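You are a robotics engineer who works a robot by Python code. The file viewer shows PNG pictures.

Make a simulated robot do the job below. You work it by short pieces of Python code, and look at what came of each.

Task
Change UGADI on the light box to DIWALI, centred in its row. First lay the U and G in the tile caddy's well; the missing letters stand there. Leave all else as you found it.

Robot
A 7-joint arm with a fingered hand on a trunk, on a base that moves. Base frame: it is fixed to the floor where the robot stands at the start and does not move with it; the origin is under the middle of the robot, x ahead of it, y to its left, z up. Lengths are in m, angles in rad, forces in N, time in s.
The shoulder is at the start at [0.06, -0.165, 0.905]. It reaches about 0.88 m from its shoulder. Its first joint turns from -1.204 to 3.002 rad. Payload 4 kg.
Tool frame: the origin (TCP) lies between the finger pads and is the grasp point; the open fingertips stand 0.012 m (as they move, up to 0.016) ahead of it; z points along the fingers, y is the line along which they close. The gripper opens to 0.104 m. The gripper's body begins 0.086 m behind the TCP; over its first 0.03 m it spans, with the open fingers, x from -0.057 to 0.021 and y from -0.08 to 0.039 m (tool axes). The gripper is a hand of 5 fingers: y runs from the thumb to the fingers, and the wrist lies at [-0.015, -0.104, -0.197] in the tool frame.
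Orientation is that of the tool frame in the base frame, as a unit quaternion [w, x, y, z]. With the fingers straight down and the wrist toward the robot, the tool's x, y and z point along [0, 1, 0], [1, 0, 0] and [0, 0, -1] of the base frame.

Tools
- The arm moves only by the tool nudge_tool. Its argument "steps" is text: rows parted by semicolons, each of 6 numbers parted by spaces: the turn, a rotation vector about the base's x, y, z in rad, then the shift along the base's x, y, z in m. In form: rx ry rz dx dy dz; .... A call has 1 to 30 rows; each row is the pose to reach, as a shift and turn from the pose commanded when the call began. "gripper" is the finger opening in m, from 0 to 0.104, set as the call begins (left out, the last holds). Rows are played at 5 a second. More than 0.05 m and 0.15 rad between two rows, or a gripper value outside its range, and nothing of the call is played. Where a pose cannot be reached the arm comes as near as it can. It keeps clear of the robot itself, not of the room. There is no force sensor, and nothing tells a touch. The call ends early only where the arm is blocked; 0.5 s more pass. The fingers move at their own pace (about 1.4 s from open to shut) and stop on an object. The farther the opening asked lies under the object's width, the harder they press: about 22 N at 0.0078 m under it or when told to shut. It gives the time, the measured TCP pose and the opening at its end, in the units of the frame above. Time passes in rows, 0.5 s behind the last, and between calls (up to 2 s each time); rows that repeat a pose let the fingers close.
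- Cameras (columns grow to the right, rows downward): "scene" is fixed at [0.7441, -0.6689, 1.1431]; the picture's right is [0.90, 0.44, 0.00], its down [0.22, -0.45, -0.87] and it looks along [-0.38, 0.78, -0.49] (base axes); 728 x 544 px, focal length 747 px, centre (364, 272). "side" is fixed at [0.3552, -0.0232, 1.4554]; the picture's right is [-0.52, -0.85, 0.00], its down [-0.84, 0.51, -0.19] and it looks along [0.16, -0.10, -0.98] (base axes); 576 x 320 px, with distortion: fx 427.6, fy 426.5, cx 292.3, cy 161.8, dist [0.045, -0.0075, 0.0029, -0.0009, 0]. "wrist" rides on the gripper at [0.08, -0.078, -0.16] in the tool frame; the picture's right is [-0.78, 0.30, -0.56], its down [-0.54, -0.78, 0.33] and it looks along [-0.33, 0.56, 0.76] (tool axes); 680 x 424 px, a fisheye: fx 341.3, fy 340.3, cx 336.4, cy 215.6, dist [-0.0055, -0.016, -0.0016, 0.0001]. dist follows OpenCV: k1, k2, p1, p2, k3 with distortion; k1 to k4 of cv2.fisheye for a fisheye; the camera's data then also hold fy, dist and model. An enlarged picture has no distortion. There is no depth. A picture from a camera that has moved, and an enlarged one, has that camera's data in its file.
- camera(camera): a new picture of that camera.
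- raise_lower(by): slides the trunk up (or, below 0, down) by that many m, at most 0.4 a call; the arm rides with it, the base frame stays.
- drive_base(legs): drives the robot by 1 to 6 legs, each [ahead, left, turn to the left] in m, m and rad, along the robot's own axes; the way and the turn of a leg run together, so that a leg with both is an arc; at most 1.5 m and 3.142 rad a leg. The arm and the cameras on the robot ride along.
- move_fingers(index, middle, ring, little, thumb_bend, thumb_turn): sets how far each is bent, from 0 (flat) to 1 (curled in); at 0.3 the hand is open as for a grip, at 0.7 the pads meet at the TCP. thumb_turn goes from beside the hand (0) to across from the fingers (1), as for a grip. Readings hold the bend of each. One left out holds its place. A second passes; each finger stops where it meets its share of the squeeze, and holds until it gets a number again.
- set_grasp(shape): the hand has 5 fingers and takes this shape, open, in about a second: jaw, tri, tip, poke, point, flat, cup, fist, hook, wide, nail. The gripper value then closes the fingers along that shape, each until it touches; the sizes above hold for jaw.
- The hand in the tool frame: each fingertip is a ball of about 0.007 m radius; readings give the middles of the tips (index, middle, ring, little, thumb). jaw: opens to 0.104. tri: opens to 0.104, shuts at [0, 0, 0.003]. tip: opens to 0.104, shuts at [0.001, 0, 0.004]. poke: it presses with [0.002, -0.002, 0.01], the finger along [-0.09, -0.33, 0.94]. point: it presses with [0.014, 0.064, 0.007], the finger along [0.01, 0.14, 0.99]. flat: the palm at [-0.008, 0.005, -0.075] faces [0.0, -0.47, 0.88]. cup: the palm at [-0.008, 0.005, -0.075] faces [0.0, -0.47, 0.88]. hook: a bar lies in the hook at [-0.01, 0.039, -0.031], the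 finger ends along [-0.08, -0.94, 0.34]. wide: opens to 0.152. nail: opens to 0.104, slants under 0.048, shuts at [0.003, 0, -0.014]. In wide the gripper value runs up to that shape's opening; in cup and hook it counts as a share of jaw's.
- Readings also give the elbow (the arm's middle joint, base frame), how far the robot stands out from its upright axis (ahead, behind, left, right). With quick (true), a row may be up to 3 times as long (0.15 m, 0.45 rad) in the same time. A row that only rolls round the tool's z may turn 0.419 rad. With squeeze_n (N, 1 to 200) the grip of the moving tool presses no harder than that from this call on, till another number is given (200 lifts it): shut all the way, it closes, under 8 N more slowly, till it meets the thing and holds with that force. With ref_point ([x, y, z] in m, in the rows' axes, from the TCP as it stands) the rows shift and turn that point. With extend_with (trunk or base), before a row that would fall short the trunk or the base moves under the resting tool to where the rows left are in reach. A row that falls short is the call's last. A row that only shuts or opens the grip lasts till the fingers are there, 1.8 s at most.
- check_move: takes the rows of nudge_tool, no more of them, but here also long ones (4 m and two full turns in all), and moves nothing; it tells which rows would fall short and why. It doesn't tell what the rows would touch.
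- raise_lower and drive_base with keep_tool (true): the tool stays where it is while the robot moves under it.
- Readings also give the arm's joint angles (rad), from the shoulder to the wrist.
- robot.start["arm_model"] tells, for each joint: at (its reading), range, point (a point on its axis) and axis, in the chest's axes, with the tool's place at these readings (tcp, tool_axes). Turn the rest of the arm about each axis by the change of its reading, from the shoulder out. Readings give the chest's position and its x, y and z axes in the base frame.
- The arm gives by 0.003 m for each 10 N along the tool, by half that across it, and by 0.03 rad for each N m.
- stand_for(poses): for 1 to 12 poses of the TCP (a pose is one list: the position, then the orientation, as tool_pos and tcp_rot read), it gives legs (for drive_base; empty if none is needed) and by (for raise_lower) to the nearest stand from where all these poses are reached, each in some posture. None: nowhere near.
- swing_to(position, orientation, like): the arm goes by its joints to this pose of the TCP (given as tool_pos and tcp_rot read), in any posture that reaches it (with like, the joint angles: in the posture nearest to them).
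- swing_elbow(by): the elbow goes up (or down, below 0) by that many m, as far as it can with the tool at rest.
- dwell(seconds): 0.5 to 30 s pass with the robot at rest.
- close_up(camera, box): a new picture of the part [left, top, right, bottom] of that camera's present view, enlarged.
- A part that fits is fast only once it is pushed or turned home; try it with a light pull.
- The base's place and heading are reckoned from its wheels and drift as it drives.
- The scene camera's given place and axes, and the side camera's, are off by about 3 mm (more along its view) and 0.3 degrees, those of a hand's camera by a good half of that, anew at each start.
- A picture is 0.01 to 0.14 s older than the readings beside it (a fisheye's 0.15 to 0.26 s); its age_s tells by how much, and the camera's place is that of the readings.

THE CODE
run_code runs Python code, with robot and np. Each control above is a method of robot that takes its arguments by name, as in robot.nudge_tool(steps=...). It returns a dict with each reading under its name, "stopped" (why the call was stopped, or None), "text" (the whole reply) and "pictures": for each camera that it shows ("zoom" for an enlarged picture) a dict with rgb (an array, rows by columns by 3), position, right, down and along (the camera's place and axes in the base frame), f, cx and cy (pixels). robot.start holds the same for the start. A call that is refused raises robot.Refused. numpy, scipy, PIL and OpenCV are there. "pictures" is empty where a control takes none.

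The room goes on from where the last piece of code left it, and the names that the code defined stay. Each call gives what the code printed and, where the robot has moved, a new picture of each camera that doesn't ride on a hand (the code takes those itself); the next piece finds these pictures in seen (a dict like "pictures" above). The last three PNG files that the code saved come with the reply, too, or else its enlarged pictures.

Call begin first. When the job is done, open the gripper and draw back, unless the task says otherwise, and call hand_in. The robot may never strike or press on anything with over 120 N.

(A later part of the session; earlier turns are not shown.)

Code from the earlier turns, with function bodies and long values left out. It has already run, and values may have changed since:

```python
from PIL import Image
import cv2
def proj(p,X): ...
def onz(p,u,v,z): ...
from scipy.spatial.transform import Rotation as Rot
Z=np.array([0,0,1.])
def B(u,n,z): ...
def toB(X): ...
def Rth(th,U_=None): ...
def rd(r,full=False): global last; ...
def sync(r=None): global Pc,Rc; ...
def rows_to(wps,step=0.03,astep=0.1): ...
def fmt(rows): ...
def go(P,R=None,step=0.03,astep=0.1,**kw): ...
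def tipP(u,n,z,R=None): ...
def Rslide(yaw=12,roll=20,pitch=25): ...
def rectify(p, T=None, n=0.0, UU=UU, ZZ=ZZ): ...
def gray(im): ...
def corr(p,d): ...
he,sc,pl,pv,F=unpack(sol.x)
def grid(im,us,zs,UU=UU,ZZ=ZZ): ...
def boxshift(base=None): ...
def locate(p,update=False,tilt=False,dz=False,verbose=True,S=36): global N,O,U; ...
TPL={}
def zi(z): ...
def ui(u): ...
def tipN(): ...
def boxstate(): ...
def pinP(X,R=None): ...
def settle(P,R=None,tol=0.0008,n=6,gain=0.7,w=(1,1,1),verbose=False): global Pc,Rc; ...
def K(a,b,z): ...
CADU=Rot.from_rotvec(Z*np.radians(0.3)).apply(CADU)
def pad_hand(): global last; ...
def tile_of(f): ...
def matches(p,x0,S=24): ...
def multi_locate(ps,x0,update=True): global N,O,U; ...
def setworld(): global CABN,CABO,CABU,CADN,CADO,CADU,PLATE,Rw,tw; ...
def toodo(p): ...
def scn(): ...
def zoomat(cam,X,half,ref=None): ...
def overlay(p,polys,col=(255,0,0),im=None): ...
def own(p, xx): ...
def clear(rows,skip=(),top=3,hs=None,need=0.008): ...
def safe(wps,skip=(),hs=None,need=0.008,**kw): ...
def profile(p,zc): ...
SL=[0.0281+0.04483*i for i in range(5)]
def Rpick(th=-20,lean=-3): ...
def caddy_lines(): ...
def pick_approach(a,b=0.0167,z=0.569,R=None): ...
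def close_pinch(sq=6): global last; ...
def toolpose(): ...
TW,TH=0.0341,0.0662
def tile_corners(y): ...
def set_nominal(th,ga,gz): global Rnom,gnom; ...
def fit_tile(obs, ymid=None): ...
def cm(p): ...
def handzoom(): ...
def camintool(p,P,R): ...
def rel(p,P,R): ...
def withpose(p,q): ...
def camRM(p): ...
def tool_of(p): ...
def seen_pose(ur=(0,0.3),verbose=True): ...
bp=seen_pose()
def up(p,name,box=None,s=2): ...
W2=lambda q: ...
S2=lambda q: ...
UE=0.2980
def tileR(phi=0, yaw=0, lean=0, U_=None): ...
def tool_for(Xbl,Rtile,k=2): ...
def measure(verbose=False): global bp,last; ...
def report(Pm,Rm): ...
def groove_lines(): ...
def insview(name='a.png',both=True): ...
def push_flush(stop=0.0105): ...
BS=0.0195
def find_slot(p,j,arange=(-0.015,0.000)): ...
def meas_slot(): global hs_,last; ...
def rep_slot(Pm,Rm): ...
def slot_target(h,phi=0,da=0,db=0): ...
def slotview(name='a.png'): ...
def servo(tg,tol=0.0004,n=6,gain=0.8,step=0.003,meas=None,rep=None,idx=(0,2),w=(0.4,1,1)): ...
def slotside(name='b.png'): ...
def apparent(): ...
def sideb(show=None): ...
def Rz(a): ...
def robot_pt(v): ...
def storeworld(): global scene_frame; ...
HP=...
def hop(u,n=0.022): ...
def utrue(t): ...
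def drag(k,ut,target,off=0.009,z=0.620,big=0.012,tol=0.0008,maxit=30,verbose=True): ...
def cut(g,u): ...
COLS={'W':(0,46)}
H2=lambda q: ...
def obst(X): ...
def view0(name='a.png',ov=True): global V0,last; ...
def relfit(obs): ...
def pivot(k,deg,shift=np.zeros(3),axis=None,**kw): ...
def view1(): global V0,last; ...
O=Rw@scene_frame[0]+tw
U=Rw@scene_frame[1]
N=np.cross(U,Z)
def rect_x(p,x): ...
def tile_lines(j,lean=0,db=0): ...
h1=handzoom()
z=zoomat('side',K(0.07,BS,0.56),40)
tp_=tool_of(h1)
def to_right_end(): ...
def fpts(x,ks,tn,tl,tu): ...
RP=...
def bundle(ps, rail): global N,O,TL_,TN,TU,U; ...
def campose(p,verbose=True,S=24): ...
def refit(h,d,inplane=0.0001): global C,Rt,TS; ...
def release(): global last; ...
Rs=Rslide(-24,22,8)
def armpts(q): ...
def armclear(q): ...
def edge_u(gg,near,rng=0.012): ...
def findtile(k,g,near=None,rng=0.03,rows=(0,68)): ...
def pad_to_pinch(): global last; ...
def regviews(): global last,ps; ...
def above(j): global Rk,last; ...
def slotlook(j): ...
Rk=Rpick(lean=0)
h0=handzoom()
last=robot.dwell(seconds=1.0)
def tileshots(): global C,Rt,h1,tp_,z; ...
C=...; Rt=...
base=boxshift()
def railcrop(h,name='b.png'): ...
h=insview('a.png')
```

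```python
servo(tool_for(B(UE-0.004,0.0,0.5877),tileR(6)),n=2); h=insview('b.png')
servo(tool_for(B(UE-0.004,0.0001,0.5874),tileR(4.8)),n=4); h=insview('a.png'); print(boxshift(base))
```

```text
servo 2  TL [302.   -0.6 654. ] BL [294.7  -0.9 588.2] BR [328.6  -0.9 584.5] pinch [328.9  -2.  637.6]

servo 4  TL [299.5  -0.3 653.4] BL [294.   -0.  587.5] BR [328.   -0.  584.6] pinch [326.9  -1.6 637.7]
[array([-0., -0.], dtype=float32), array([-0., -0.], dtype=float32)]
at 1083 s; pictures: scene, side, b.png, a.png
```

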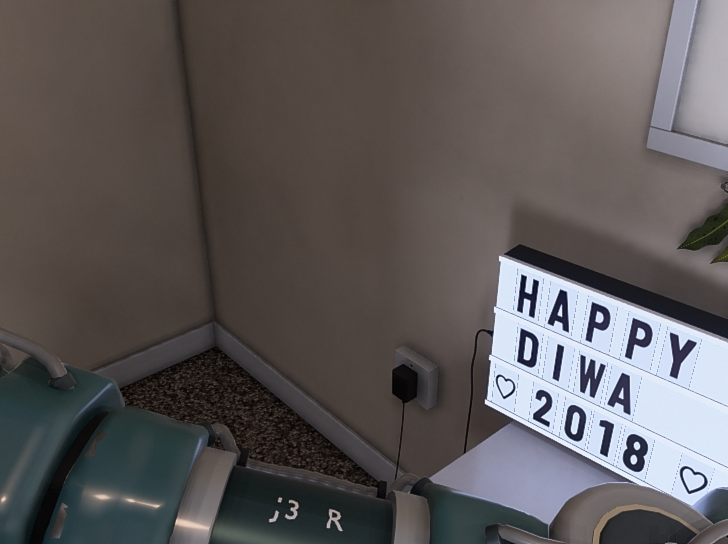

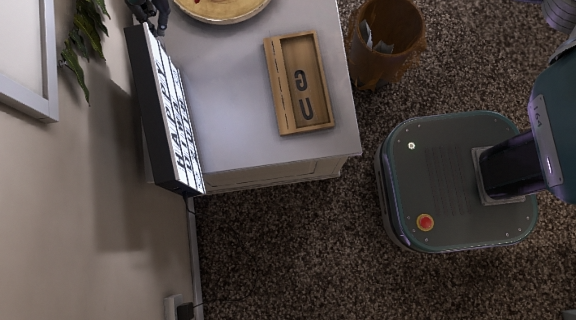

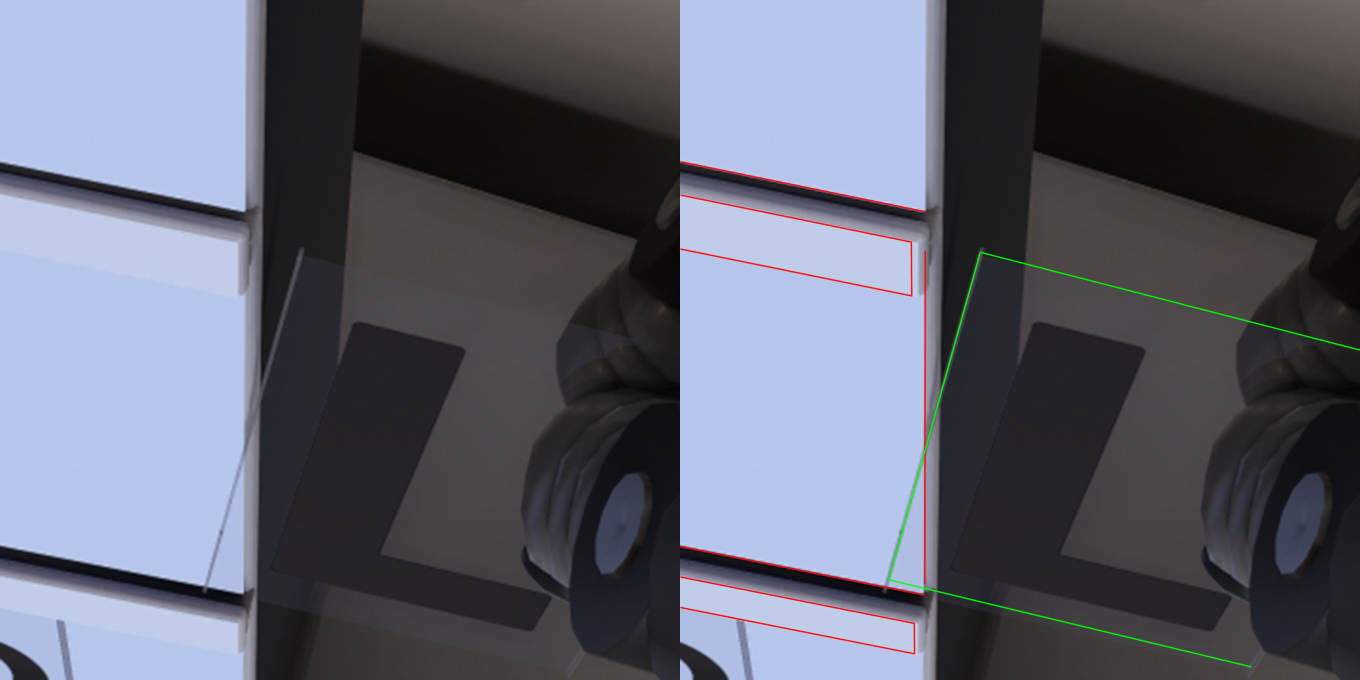

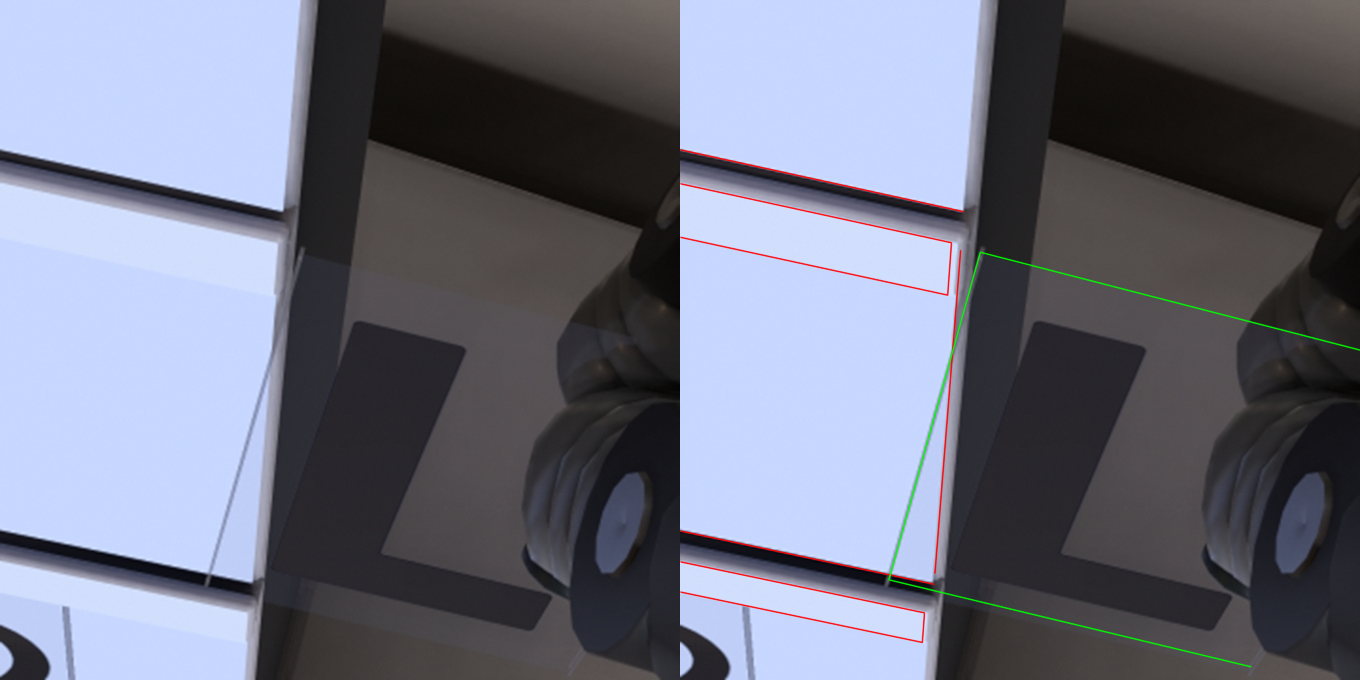

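```python
go(Pc+0.0003*N,quiet=True); Pm,Rm=measure(); report(Pm,Rm)
servo(tool_for(B(UE-0.0062,0.0002,0.5872),tileR(1.5)),n=1,tol=0.0005); h=insview('a.png'); print(boxshift(base))
```

```text
TL [299.4  -0.4 653.5] BL [294.   -0.1 587.5] BR [328.   -0.1 584.7] pinch [326.8  -1.6 637.8]

servo 1  TL [293.8   1.2 653.3] BL [291.8   0.6 587.1] BR [325.9   0.6 586.1] pinch [322.   -0.3 639.1]
[array([-0.01, -0.  ], dtype=float32), array([-0.01,  0.  ], dtype=float32)]
at 1086 s; pictures: scene, side, a.png
```

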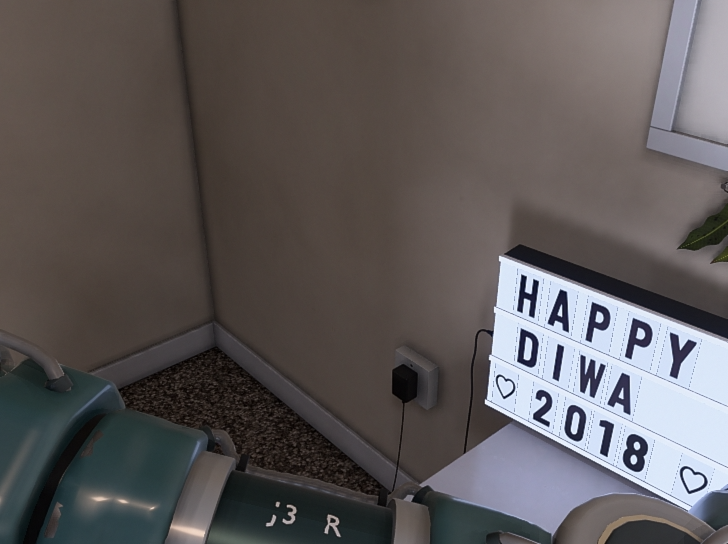

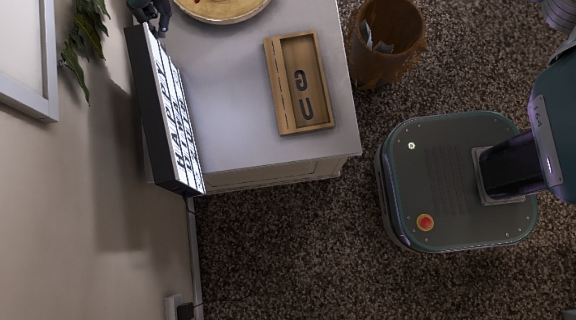

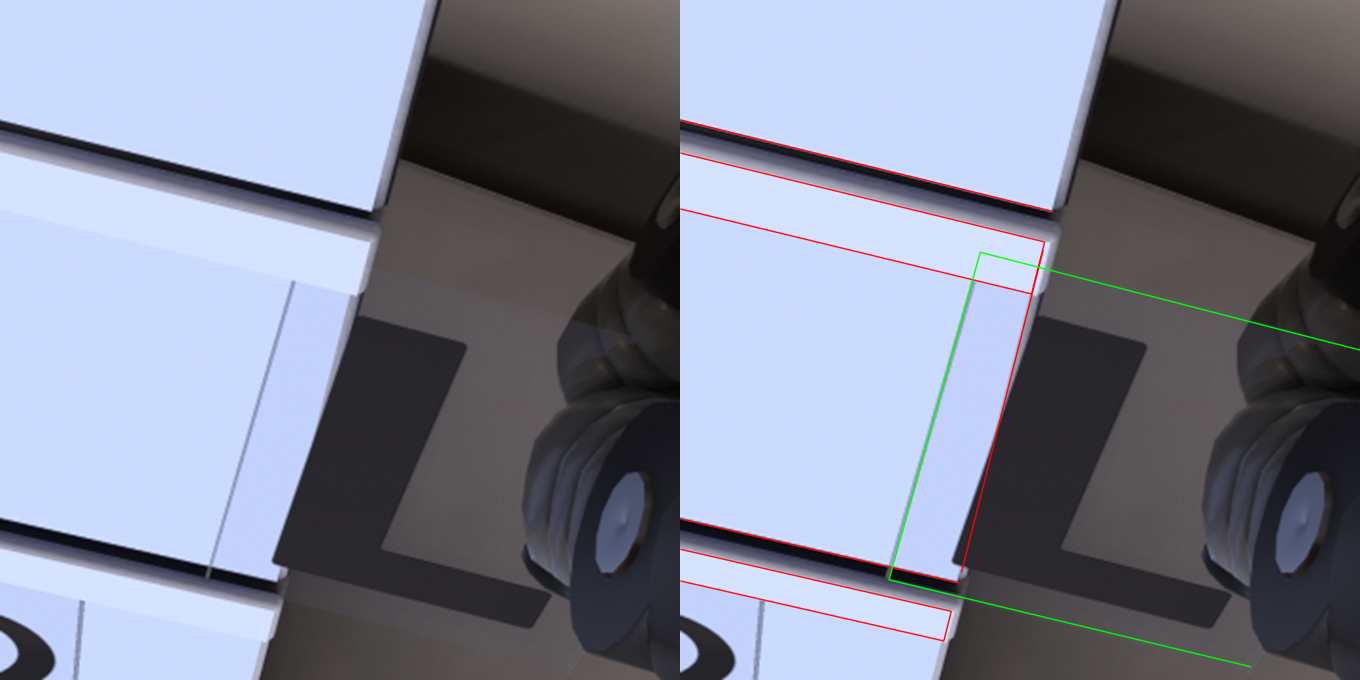

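```python
servo(tool_for(B(UE-0.012,0.0001,0.5871),tileR(0)),n=2,tol=0.0005)
Pm,Rm=servo(tool_for(B(UE-0.0187,0.0002,0.5870),tileR(0)),n=3,tol=0.0005); h=insview('a.png'); print(boxshift(base), toB(Pm+Rm@np.array(last['fingertips'][0])))
```

```text
servo 2  TL [286.6   0.7 652.9] BL [286.8   0.8 586.7] BR [320.9   0.7 586.8] pinch [315.2  -0.6 639.6]

servo 1  TL [278.9   0.6 653.1] BL [279.1   0.6 586.9] BR [313.2   0.5 587. ] pinch [307.6  -0.8 639.8]
[array([-0.01, -0.  ], dtype=float32), array([-0.01,  0.  ], dtype=float32)] [ 0.3062 -0.005   0.6402]
at 1091 s; pictures: scene, side, a.png
```

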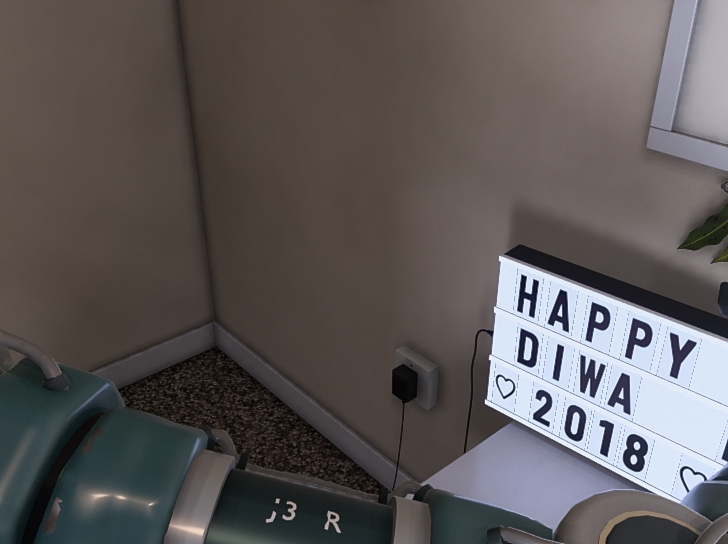

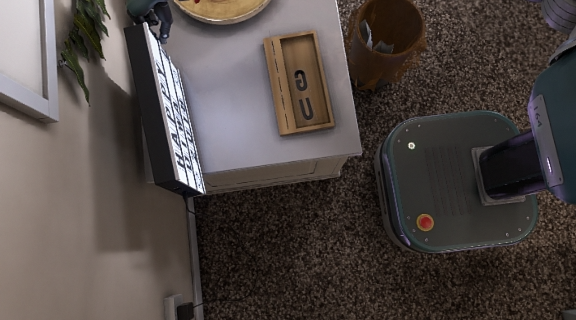

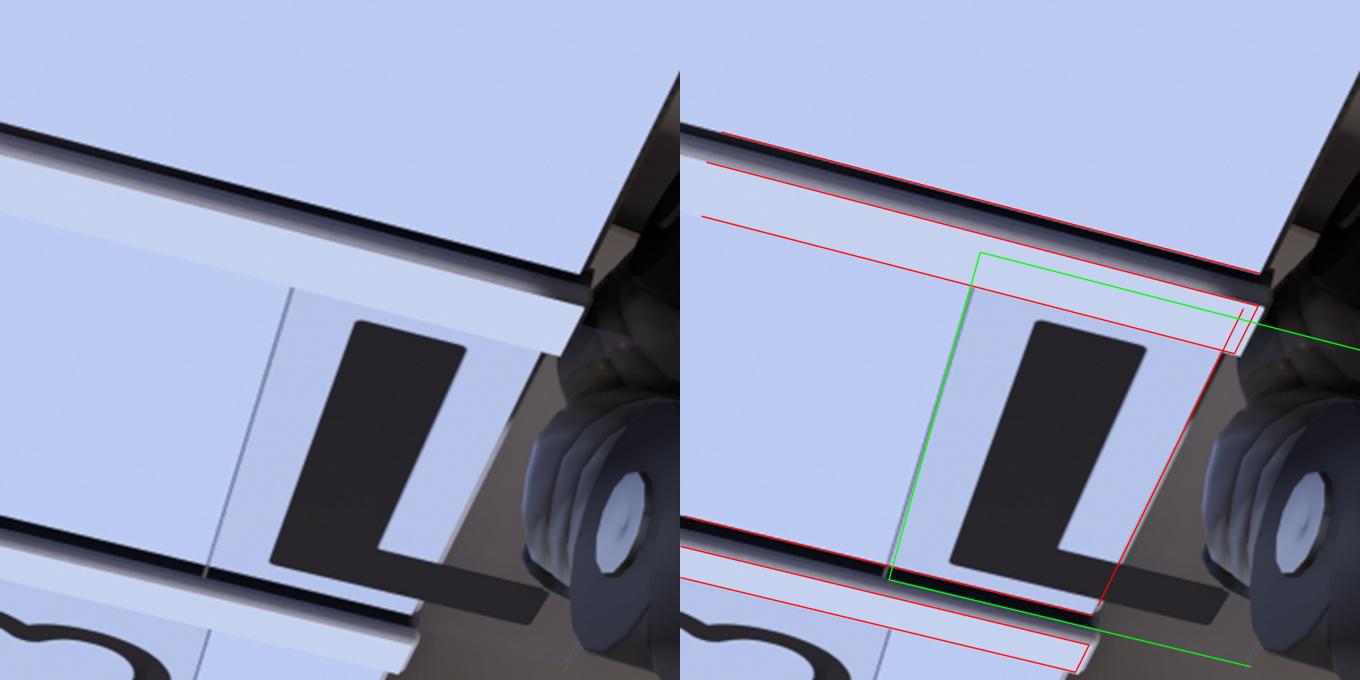

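```python
i0=release(); TS=[]; Image.fromarray(i0).save('b.png')
```

```text
[0.0004, 0.0125, 0.0039] [-0.0005, -0.0135, 0.0028] 0.0109 [array([ 0.11, -0.04], dtype=float32), array([-0.09,  0.1 ], dtype=float32)]
at 1097 s; pictures: scene, side, b.png
```

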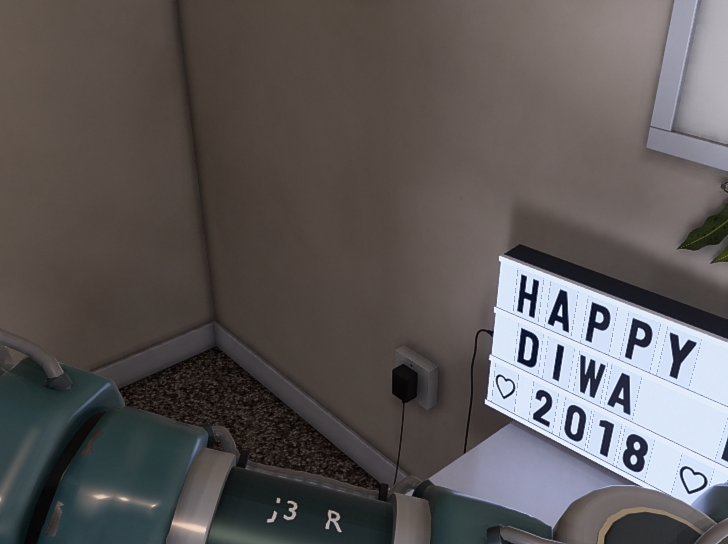

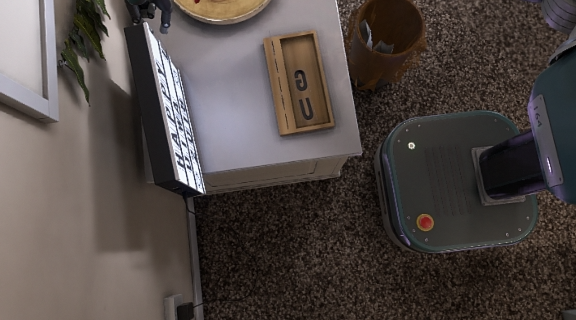

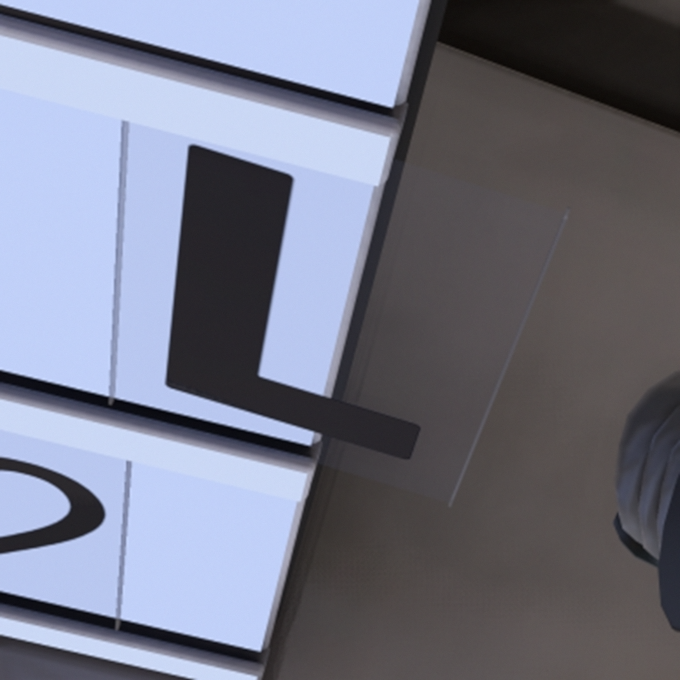

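```python
zz_=withpose(zoomat('wrist',B(UE,0,0.62),45),bp); e1=toB(onz(zz_,567,215,0.6525+O[2])); e2=toB(onz(zz_,451,502,0.5863+O[2])); print(e1,e2); assert abs(e1[1]+e2[1])/2<0.003
push_flush(stop=0.0095)
def pinch_to_pad():
    global Rs
    safe([(Pc+0.012*U+0.06*N+0.02*Z,Rc),(B(0.27,0.17,0.76),Rth(-10))]); pad_hand(); sync(); Rs=Rslide(-24,22,8)
    wps=[(tipP(0.28,0.12,0.73),Rs)]
    txt=robot.check_move(steps=fmt(rows_to(wps,0.2,0.5)))['text']; assert txt.startswith('every'),txt
    safe(wps,hs=HP,need=0.03,astep=0.08); q=np.array(last['joint angles']); print(q,last['elbow'],armclear(q))
    safe([(tipP(0.285,0.06,0.655),Rs)],hs=HP,need=0.02,step=0.02)
    safe([(tipP(0.288,0.03,0.62),Rs)],hs=HP,step=0.015); sync(); go(tipP(0.288,0.02,0.62),Rs,quiet=True); print(tipN(),armclear(np.array(last['joint angles'])))
    locate(scn(),update=True); x,im=boxstate(); print(findtile('E',gray(im),0.284))
pinch_to_pad()
```

```text
[0.3127 0.0015 0.6525] [0.3126 0.0013 0.5863]
tip [0.3067 0.0013 0.6179] [array([ 0.1 , -0.04], dtype=float32), array([-0.09,  0.1 ], dtype=float32)]
clearance: [(('box', 'iDIP'), 0.029, 0), (('box', 'itip'), 0.03, 0), (('box', 'iPIP'), 0.033, 0)] of 9
t=1109.6 B=[0.2686 0.1699 0.7592] err(mm u,n,z)=[-1.4 -0.1 -0.8] aerr=0.011 gap=0.0109
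t=1125.2 pos=[0.7505, -0.1226, 0.7589] B=[0.2686 0.1699 0.7591] gap=0.0472 stopped=None
 bend=[0.29, 0.0, 0.0, 0.0, 1.0, 0.05] tips=[[0.0146, 0.0617, 0.0001], [-0.0106, 0.106, -0.0199], [-0.033, 0.0984, -0.0236], [-0.0541, 0.0756, -0.0369], [0.0398, 0.0418, -0.0532]]
 q=[1.351, 1.318, -1.216, 1.827, 1.461, -1.063, 0.443] elbow=[0.7907, -0.55, 0.9055] base=[0.2765, -0.5273, 1.2] chest=[0.2789, -0.5234, 0.9193]
clearance: [(('box', 'mtip'), 0.069, 0), (('box', 'rtip'), 0.077, 0), (('tiles', 'ltip'), 0.097, 23)] of 24
t=1131.6 B=[0.2202 0.0947 0.7344] err(mm u,n,z)=[ 0.  -1.2 -0.8] aerr=0.012 gap=0.0471
[ 0.623  0.471 -0.689  1.897 -0.457 -1.897  2.843] [0.656, -0.402, 0.679] [(('cab', 'elbow'), 0.106), (('cab', 'upper'), 0.111), (('caddy', 'elbow'), 0.124)]
clearance: [(('plate', 'mtip'), 0.058, 3), (('plate', 'rtip'), 0.068, 2), (('box', 'tB'), 0.077, 3)] of 4
t=1133.1 B=[0.2242 0.0354 0.6596] err(mm u,n,z)=[-1.  -0.5 -0.6] aerr=0.008 gap=0.0471
clearance: [(('cab', 'ltip'), 0.044, 1), (('box', 'tB'), 0.047, 1), (('box', 'tMCP'), 0.048, 1)] of 2
t=1134.3 B=[0.2298 0.0076 0.6256] err(mm u,n,z)=[1.5 1.7 0.4] aerr=0.008 gap=0.0471
[0.2873 0.018  0.6192] [(('tiles', 'fore'), 0.053), (('box', 'fore'), 0.074), (('cab', 'elbow'), 0.077)]
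locate n=40 rms=0.42 du=-0.10 dn=0.31 yaw=-0.132 tilt=-0.00 dz=-0.00 | dn left -0.03 right 0.65
(0.2823, 0.0, 1.0)
at 1135 s; pictures: scene, side, a.png
```

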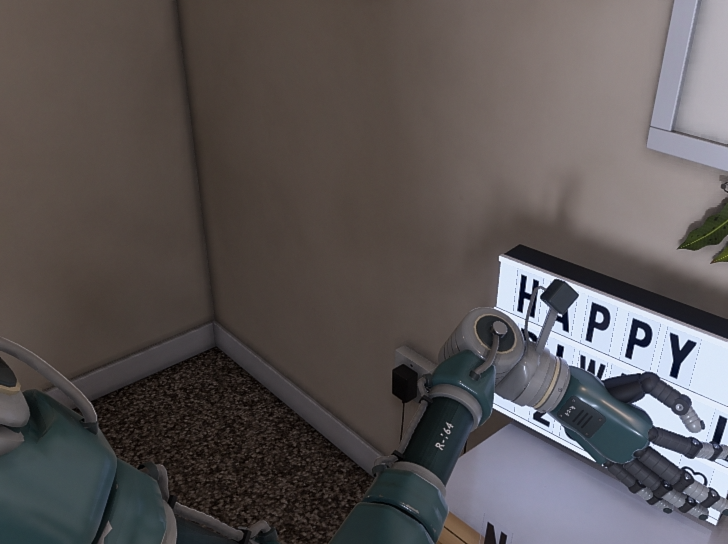

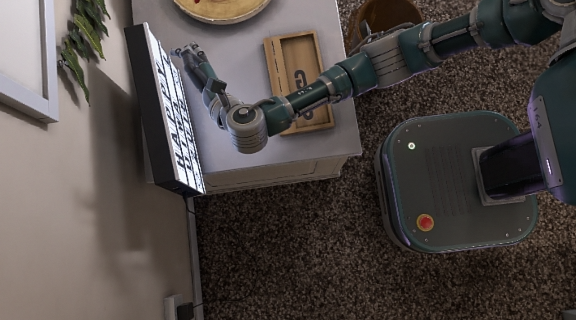

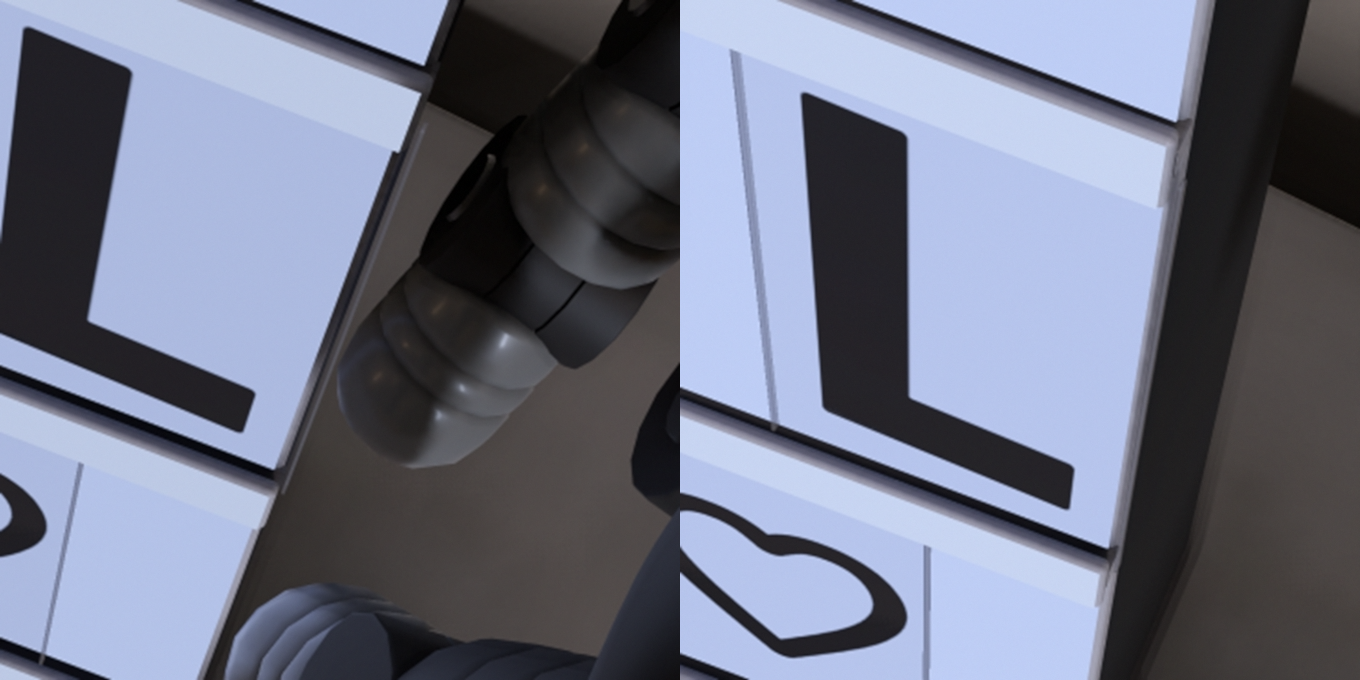

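```python
uL=drag('E',0.2823,0.257,off=0.006,big=0.008)
x,im=boxstate(); gg=gray(im); TPL['L']=cut(gg,uL); COLS['L']=(5,90); Image.fromarray(im[zi(0.66):zi(0.58),ui(uL-0.04):ui(uL+0.04)]).save('b.png')
assert TPL['L'][:68,5:12].min()>100
uL=drag('L',uL,0.2100)
hop(0.2,0.05); locate(scn(),update=True)
Image.fromarray(grid(rectify(scn())[0][zi(0.735):zi(0.51)],np.arange(-0.03,0.34,0.01),[])).save('a.png')
```

```text
touch [0.2871 0.0032 0.6207] dn -1.75 (0.283, 0.0, 1.0)
  tip [0.2798 0.0031 0.6203] tile (0.2758, 0.0, 1.0) ratio 0.90 dn -1.72 tilt 0.26
  tip [0.2713 0.0035 0.6208] tile (0.2675, 0.0, 1.0) ratio 1.04 dn -2.63 tilt 0.33
  tip [0.2667 0.0025 0.62  ] tile (0.263, 0.0, 1.0) ratio 0.90 dn -2.66 tilt 0.27
  tip [0.2617 0.0029 0.6201] tile (0.2623, 0.0, 1.0) ratio 0.14 dn -2.57 tilt 0.27
  tip [0.256  0.0024 0.6196] tile (0.2575, 0.0, 1.0) ratio 0.96 dn -2.55 tilt 0.32
locate n=34 rms=0.48 du=0.29 dn=-1.35 yaw=0.723 tilt=0.00 dz=-0.00 | dn left 0.52 right -3.22
E at (0.2585, 0.0, 1.0) 0.2585
  touch [0.2663 0.0087 0.6208] dn -0.17 (0.2585, 0.0, 1.0)
  tip [0.2534 0.0079 0.6213] tile (0.2585, 0.0, 1.0) ratio -0.00 dn 0.15 tilt 0.13
  tip [0.2432 0.0065 0.6214] tile (0.258, 0.0, 0.99) ratio 0.04 dn 0.01 tilt -0.07
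  touch [0.2683 0.005  0.618 ] dn 0.24 (0.259, 0.0008, 1.0)
  tip [0.2559 0.0049 0.6188] tile (0.248, 0.0005, 0.99) ratio 0.91 dn -1.23 tilt 0.46
  tip [0.2426 0.0046 0.6185] tile (0.2462, 0.0, 0.99) ratio 0.14 dn -1.88 tilt 0.14
  tip [0.2295 0.0042 0.6186] tile (0.2347, 0.0, 1.0) ratio 0.96 dn -1.89 tilt -0.02
  tip [0.2174 0.003  0.617 ] tile (0.228, 0.0003, 0.99) ratio 0.57 dn -1.84 tilt -0.12
  touch [0.2347 0.0053 0.6216] dn 0.08 (0.226, 0.0, 1.0)
  tip [0.2222 0.0056 0.6205] tile (0.2197, 0.0005, 1.0) ratio 0.54 dn -0.04 tilt 0.08
  tip [0.2199 0.0056 0.6198] tile (0.2172, 0.0008, 0.99) ratio 0.52 dn -0.02 tilt 0.08
  tip [0.2125 0.0026 0.6203] tile (0.2112, 0.0003, 0.99) ratio 1.16 dn -1.15 tilt 0.26
  tip [0.2125 0.0027 0.6206] tile (0.2105, 0.0003, 0.99) ratio 0.65 dn -1.13 tilt 0.33
locate n=45 rms=0.53 du=0.15 dn=-0.81 yaw=0.383 tilt=-0.00 dz=-0.00 | dn left 0.18 right -1.80
L at (0.211, -0.0008, 1.0) 0.2113
clearance: [(('cab', 'ltip'), 0.044, 0), (('cab', 'rtip'), 0.054, 0), (('box', 'tB'), 0.067, 0)] of 1
[0.1988 0.0466 0.6192] [0.55, 0.051, -0.576, 1.37, -0.817, -1.562, 2.957]
locate n=51 rms=0.49 du=-0.01 dn=0.02 yaw=0.002 tilt=-0.00 dz=-0.00 | dn left 0.03 right 0.02
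at 1172 s; pictures: scene, side, b.png, a.png
```

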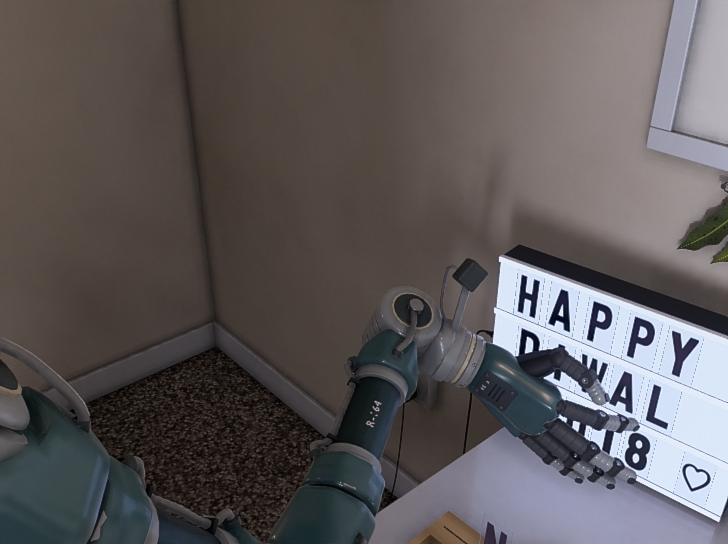

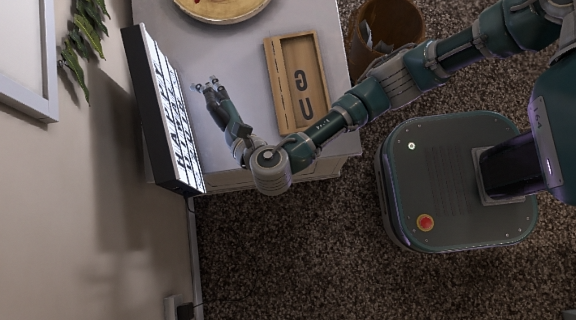

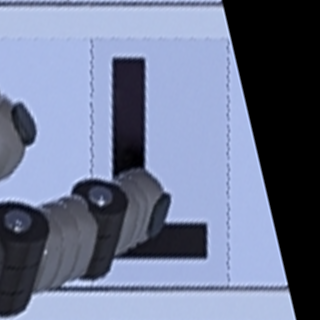

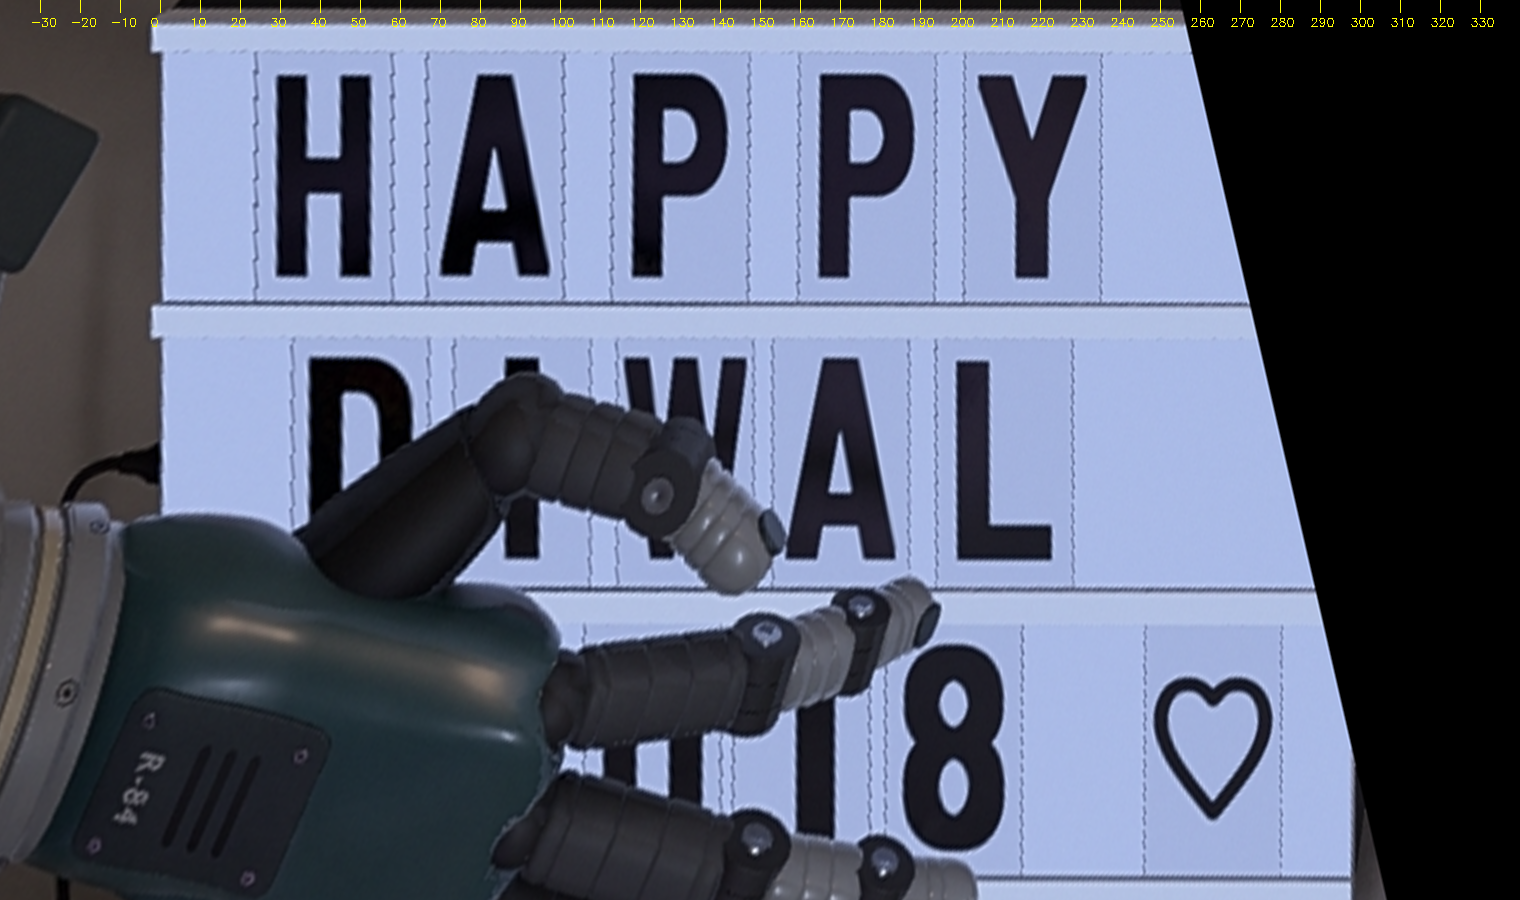

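```python
x00=locate(toodo(corr(robot.start['pictures']['scene'],sc)),S=130)
pad_to_pinch(); r=robot.swing_elbow(by=0.1); rd(r); sync()
regviews()
def above(j):
    global Rk,last
    Rk=Rpick(lean=0)
    wps=[(pinP(K(SL[j]+0.011,0.0,0.68),Rk),Rk),(pinP(K(SL[j]+0.011,BS,0.62),Rk),Rk)]
    txt=robot.check_move(steps=fmt(rows_to(wps+[(pinP(K(SL[j]+0.011,BS,0.569),Rk),Rk)],0.2,0.5)))['text']; assert txt.startswith('every'),txt
    safe(wps); last=robot.dwell(seconds=0.5); print(last['joint angles'],armclear(np.array(last['joint angles']))); slotlook(j)
above(4); clear([(pinP(K(SL[4]+0.011,0.0167,0.569),Rpick()),Rpick())],skip=('tiles',),need=-1)
```

```text
locate n=47 rms=0.25 du=0.35 dn=18.89 yaw=0.508 tilt=-0.00 dz=0.00 | dn left 20.21 right 17.57
clearance: [(('cab', 'ltip'), 0.058, 0), (('cab', 'rtip'), 0.067, 0), (('box', 'tB'), 0.069, 0)] of 6
t=1173.9 B=[0.2226 0.0931 0.7344] err(mm u,n,z)=[ 1.7 -1.2 -0.8] aerr=0.007 gap=0.047
clearance: [(('box', 'topen'), 0.057, 0), (('box', 'ttip'), 0.076, 0), (('box', 'itip'), 0.085, 0)] of 1
clearance: [(('box', 'ttip'), 0.078, 0), (('box', 'itip'), 0.085, 0), (('box', 'tIP'), 0.091, 0)] of 24
t=1188.4 B=[0.2596 0.1595 0.7624] err(mm u,n,z)=[-0.4 -0.5  2.4] aerr=0.007 gap=0.0102
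t=1188.4 pos=[0.7503, -0.1059, 0.7622] B=[0.2596 0.1595 0.7624] gap=0.0102 stopped=None
 bend=[0.65, 0.93, 0.95, 0.96, 0.67, 1.0] tips=[[0.0006, 0.0119, 0.0046], [-0.0083, -0.0034, -0.0474], [-0.0248, -0.0073, -0.0547], [-0.0369, -0.0078, -0.0604], [0.0002, -0.0145, 0.0037]]
 q=[0.838, 1.093, -0.504, 1.778, 1.274, -1.335, 0.344] elbow=[0.7746, -0.5132, 0.8251] base=[0.2766, -0.5273, 1.2] chest=[0.2793, -0.5238, 0.9212]
[(('plate', 'elbow'), 0.189), (('plate', 'upper'), 0.194), (('statue', 'fore'), 0.206)]
t=1189.9 pos=[0.7505, -0.1059, 0.7624] B=[0.2598 0.1595 0.7626] gap=0.0102 stopped=None
clearance: [(('box', 'iPIP'), 0.13, 0), (('box', 'iDIP'), 0.132, 0), (('box', 'mPIP'), 0.14, 0)] of 2
clearance: [(('box', 'iPIP'), 0.086, 2), (('box', 'mMCP'), 0.09, 2), (('box', 'iMCP'), 0.092, 2)] of 3
clearance: [(('tiles', 'itip'), 0.029, 6), (('tiles', 'ttip'), 0.03, 6), (('tiles', 'iDIP'), 0.047, 6)] of 7
t=1194.9 B=[0.2955 0.2366 0.6201] err(mm u,n,z)=[ 0.6 -0.5 -3.4] aerr=0.003 gap=0.0102
[0.796, 1.497, -1.107, 1.831, 1.59, -0.578, 0.312] [(('statue', 'fore'), 0.168), (('plate', 'fore'), 0.187), (('tiles', 'fore'), 0.196)]
clearance: [(('plate', 'rPIP'), 0.014, 0), (('plate', 'lPIP'), 0.014, 0), (('caddy', 'itip'), 0.031, 0)] of 1
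at 1195 s; pictures: scene, side, d.png
```

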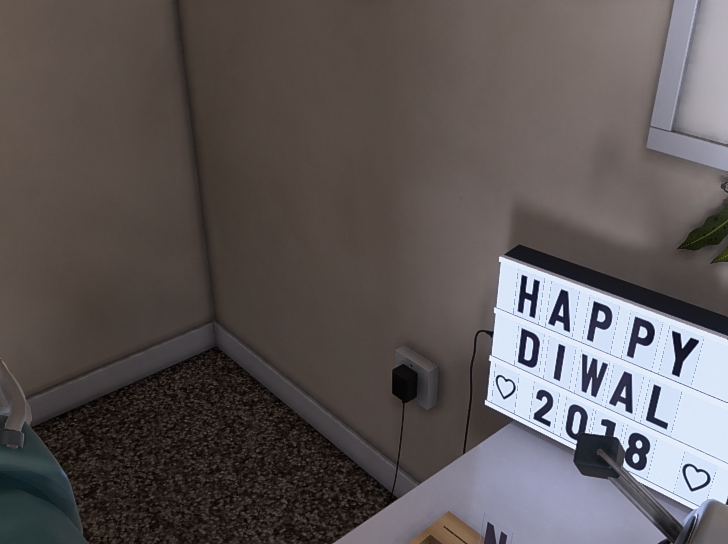

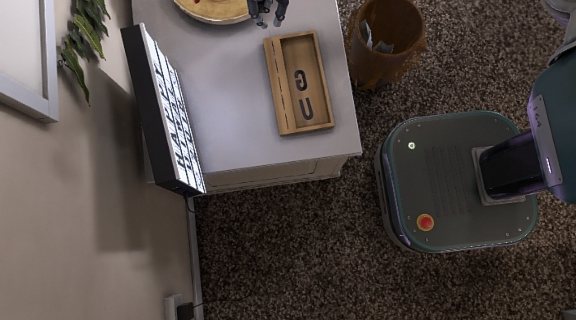

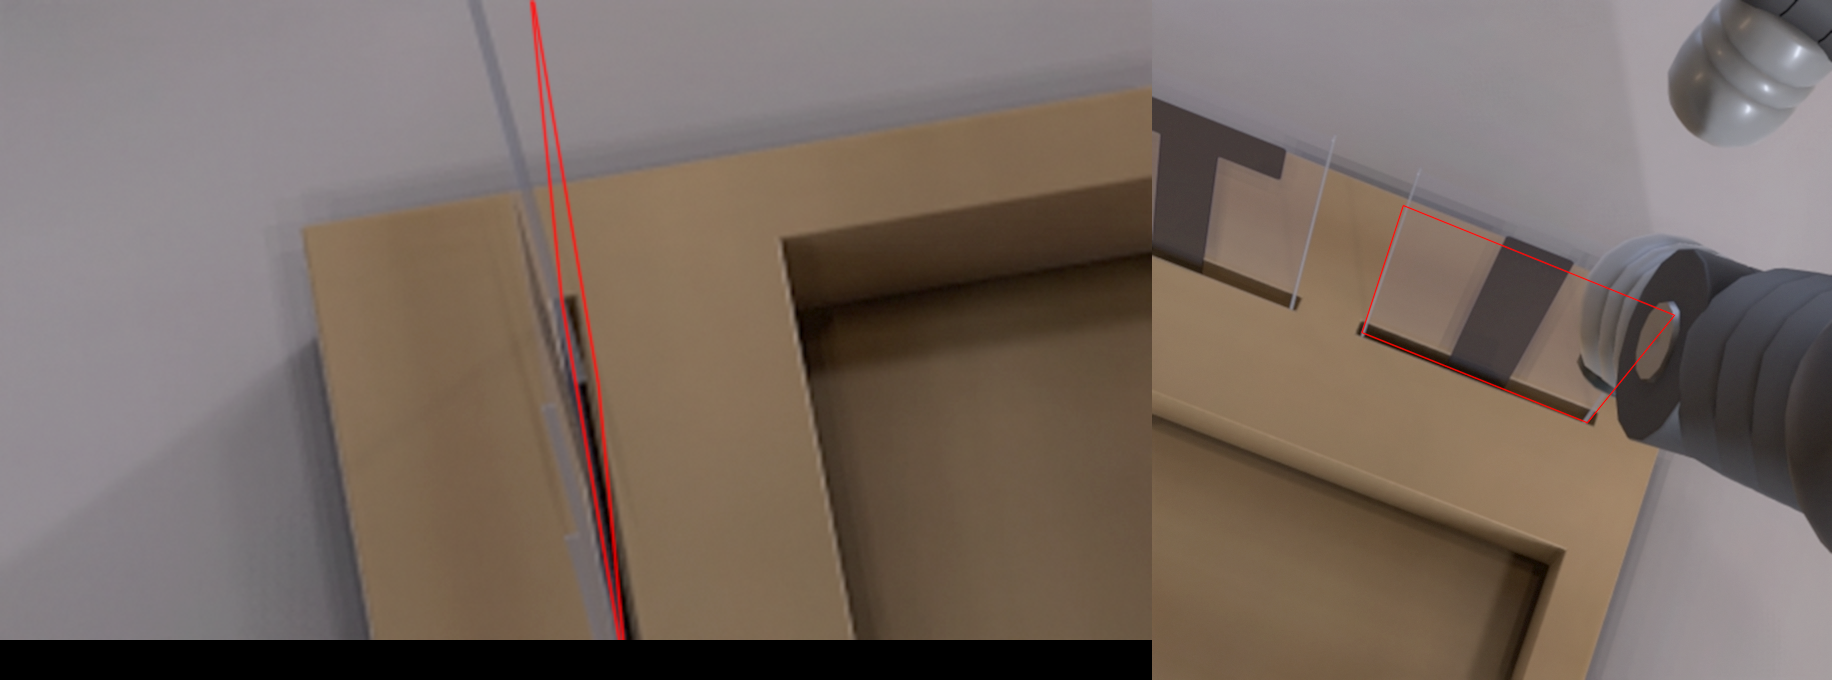

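```python
Rk=Rpick(lean=-3)
pick_approach(SL[4]+0.011,b=0.0166); last=robot.dwell(seconds=0.5); h0=handzoom(); Image.fromarray(h0['rgb']).save('c.png')
close_pinch()
up_=Rot.from_rotvec(CADU*np.radians(-2)).apply(Z)
go(Pc+0.02*up_,step=0.004,quiet=True); go(Pc+0.06*Z,step=0.015,quiet=True); last=robot.dwell(seconds=1.0); TA0=0.054
tileshots()
```

```text
[ 0.8 -0.6  0.4]
[ 1.   0.5 -0.8]
pinch at [0.2174 0.0162 0.5698]
[0.0011, 0.0059, 0.004] [-0.0002, -0.0064, 0.0022] 0.0
[[ 285.   31.]
 [1018.  333.]
 [ 128.  517.]
 [ 692.  745.]]
[[570. 309.]
 [510. -46.]
 [641. 658.]
 [584. 325.]]
at 1210 s; pictures: scene, side, c.png, a.png, b.png
```

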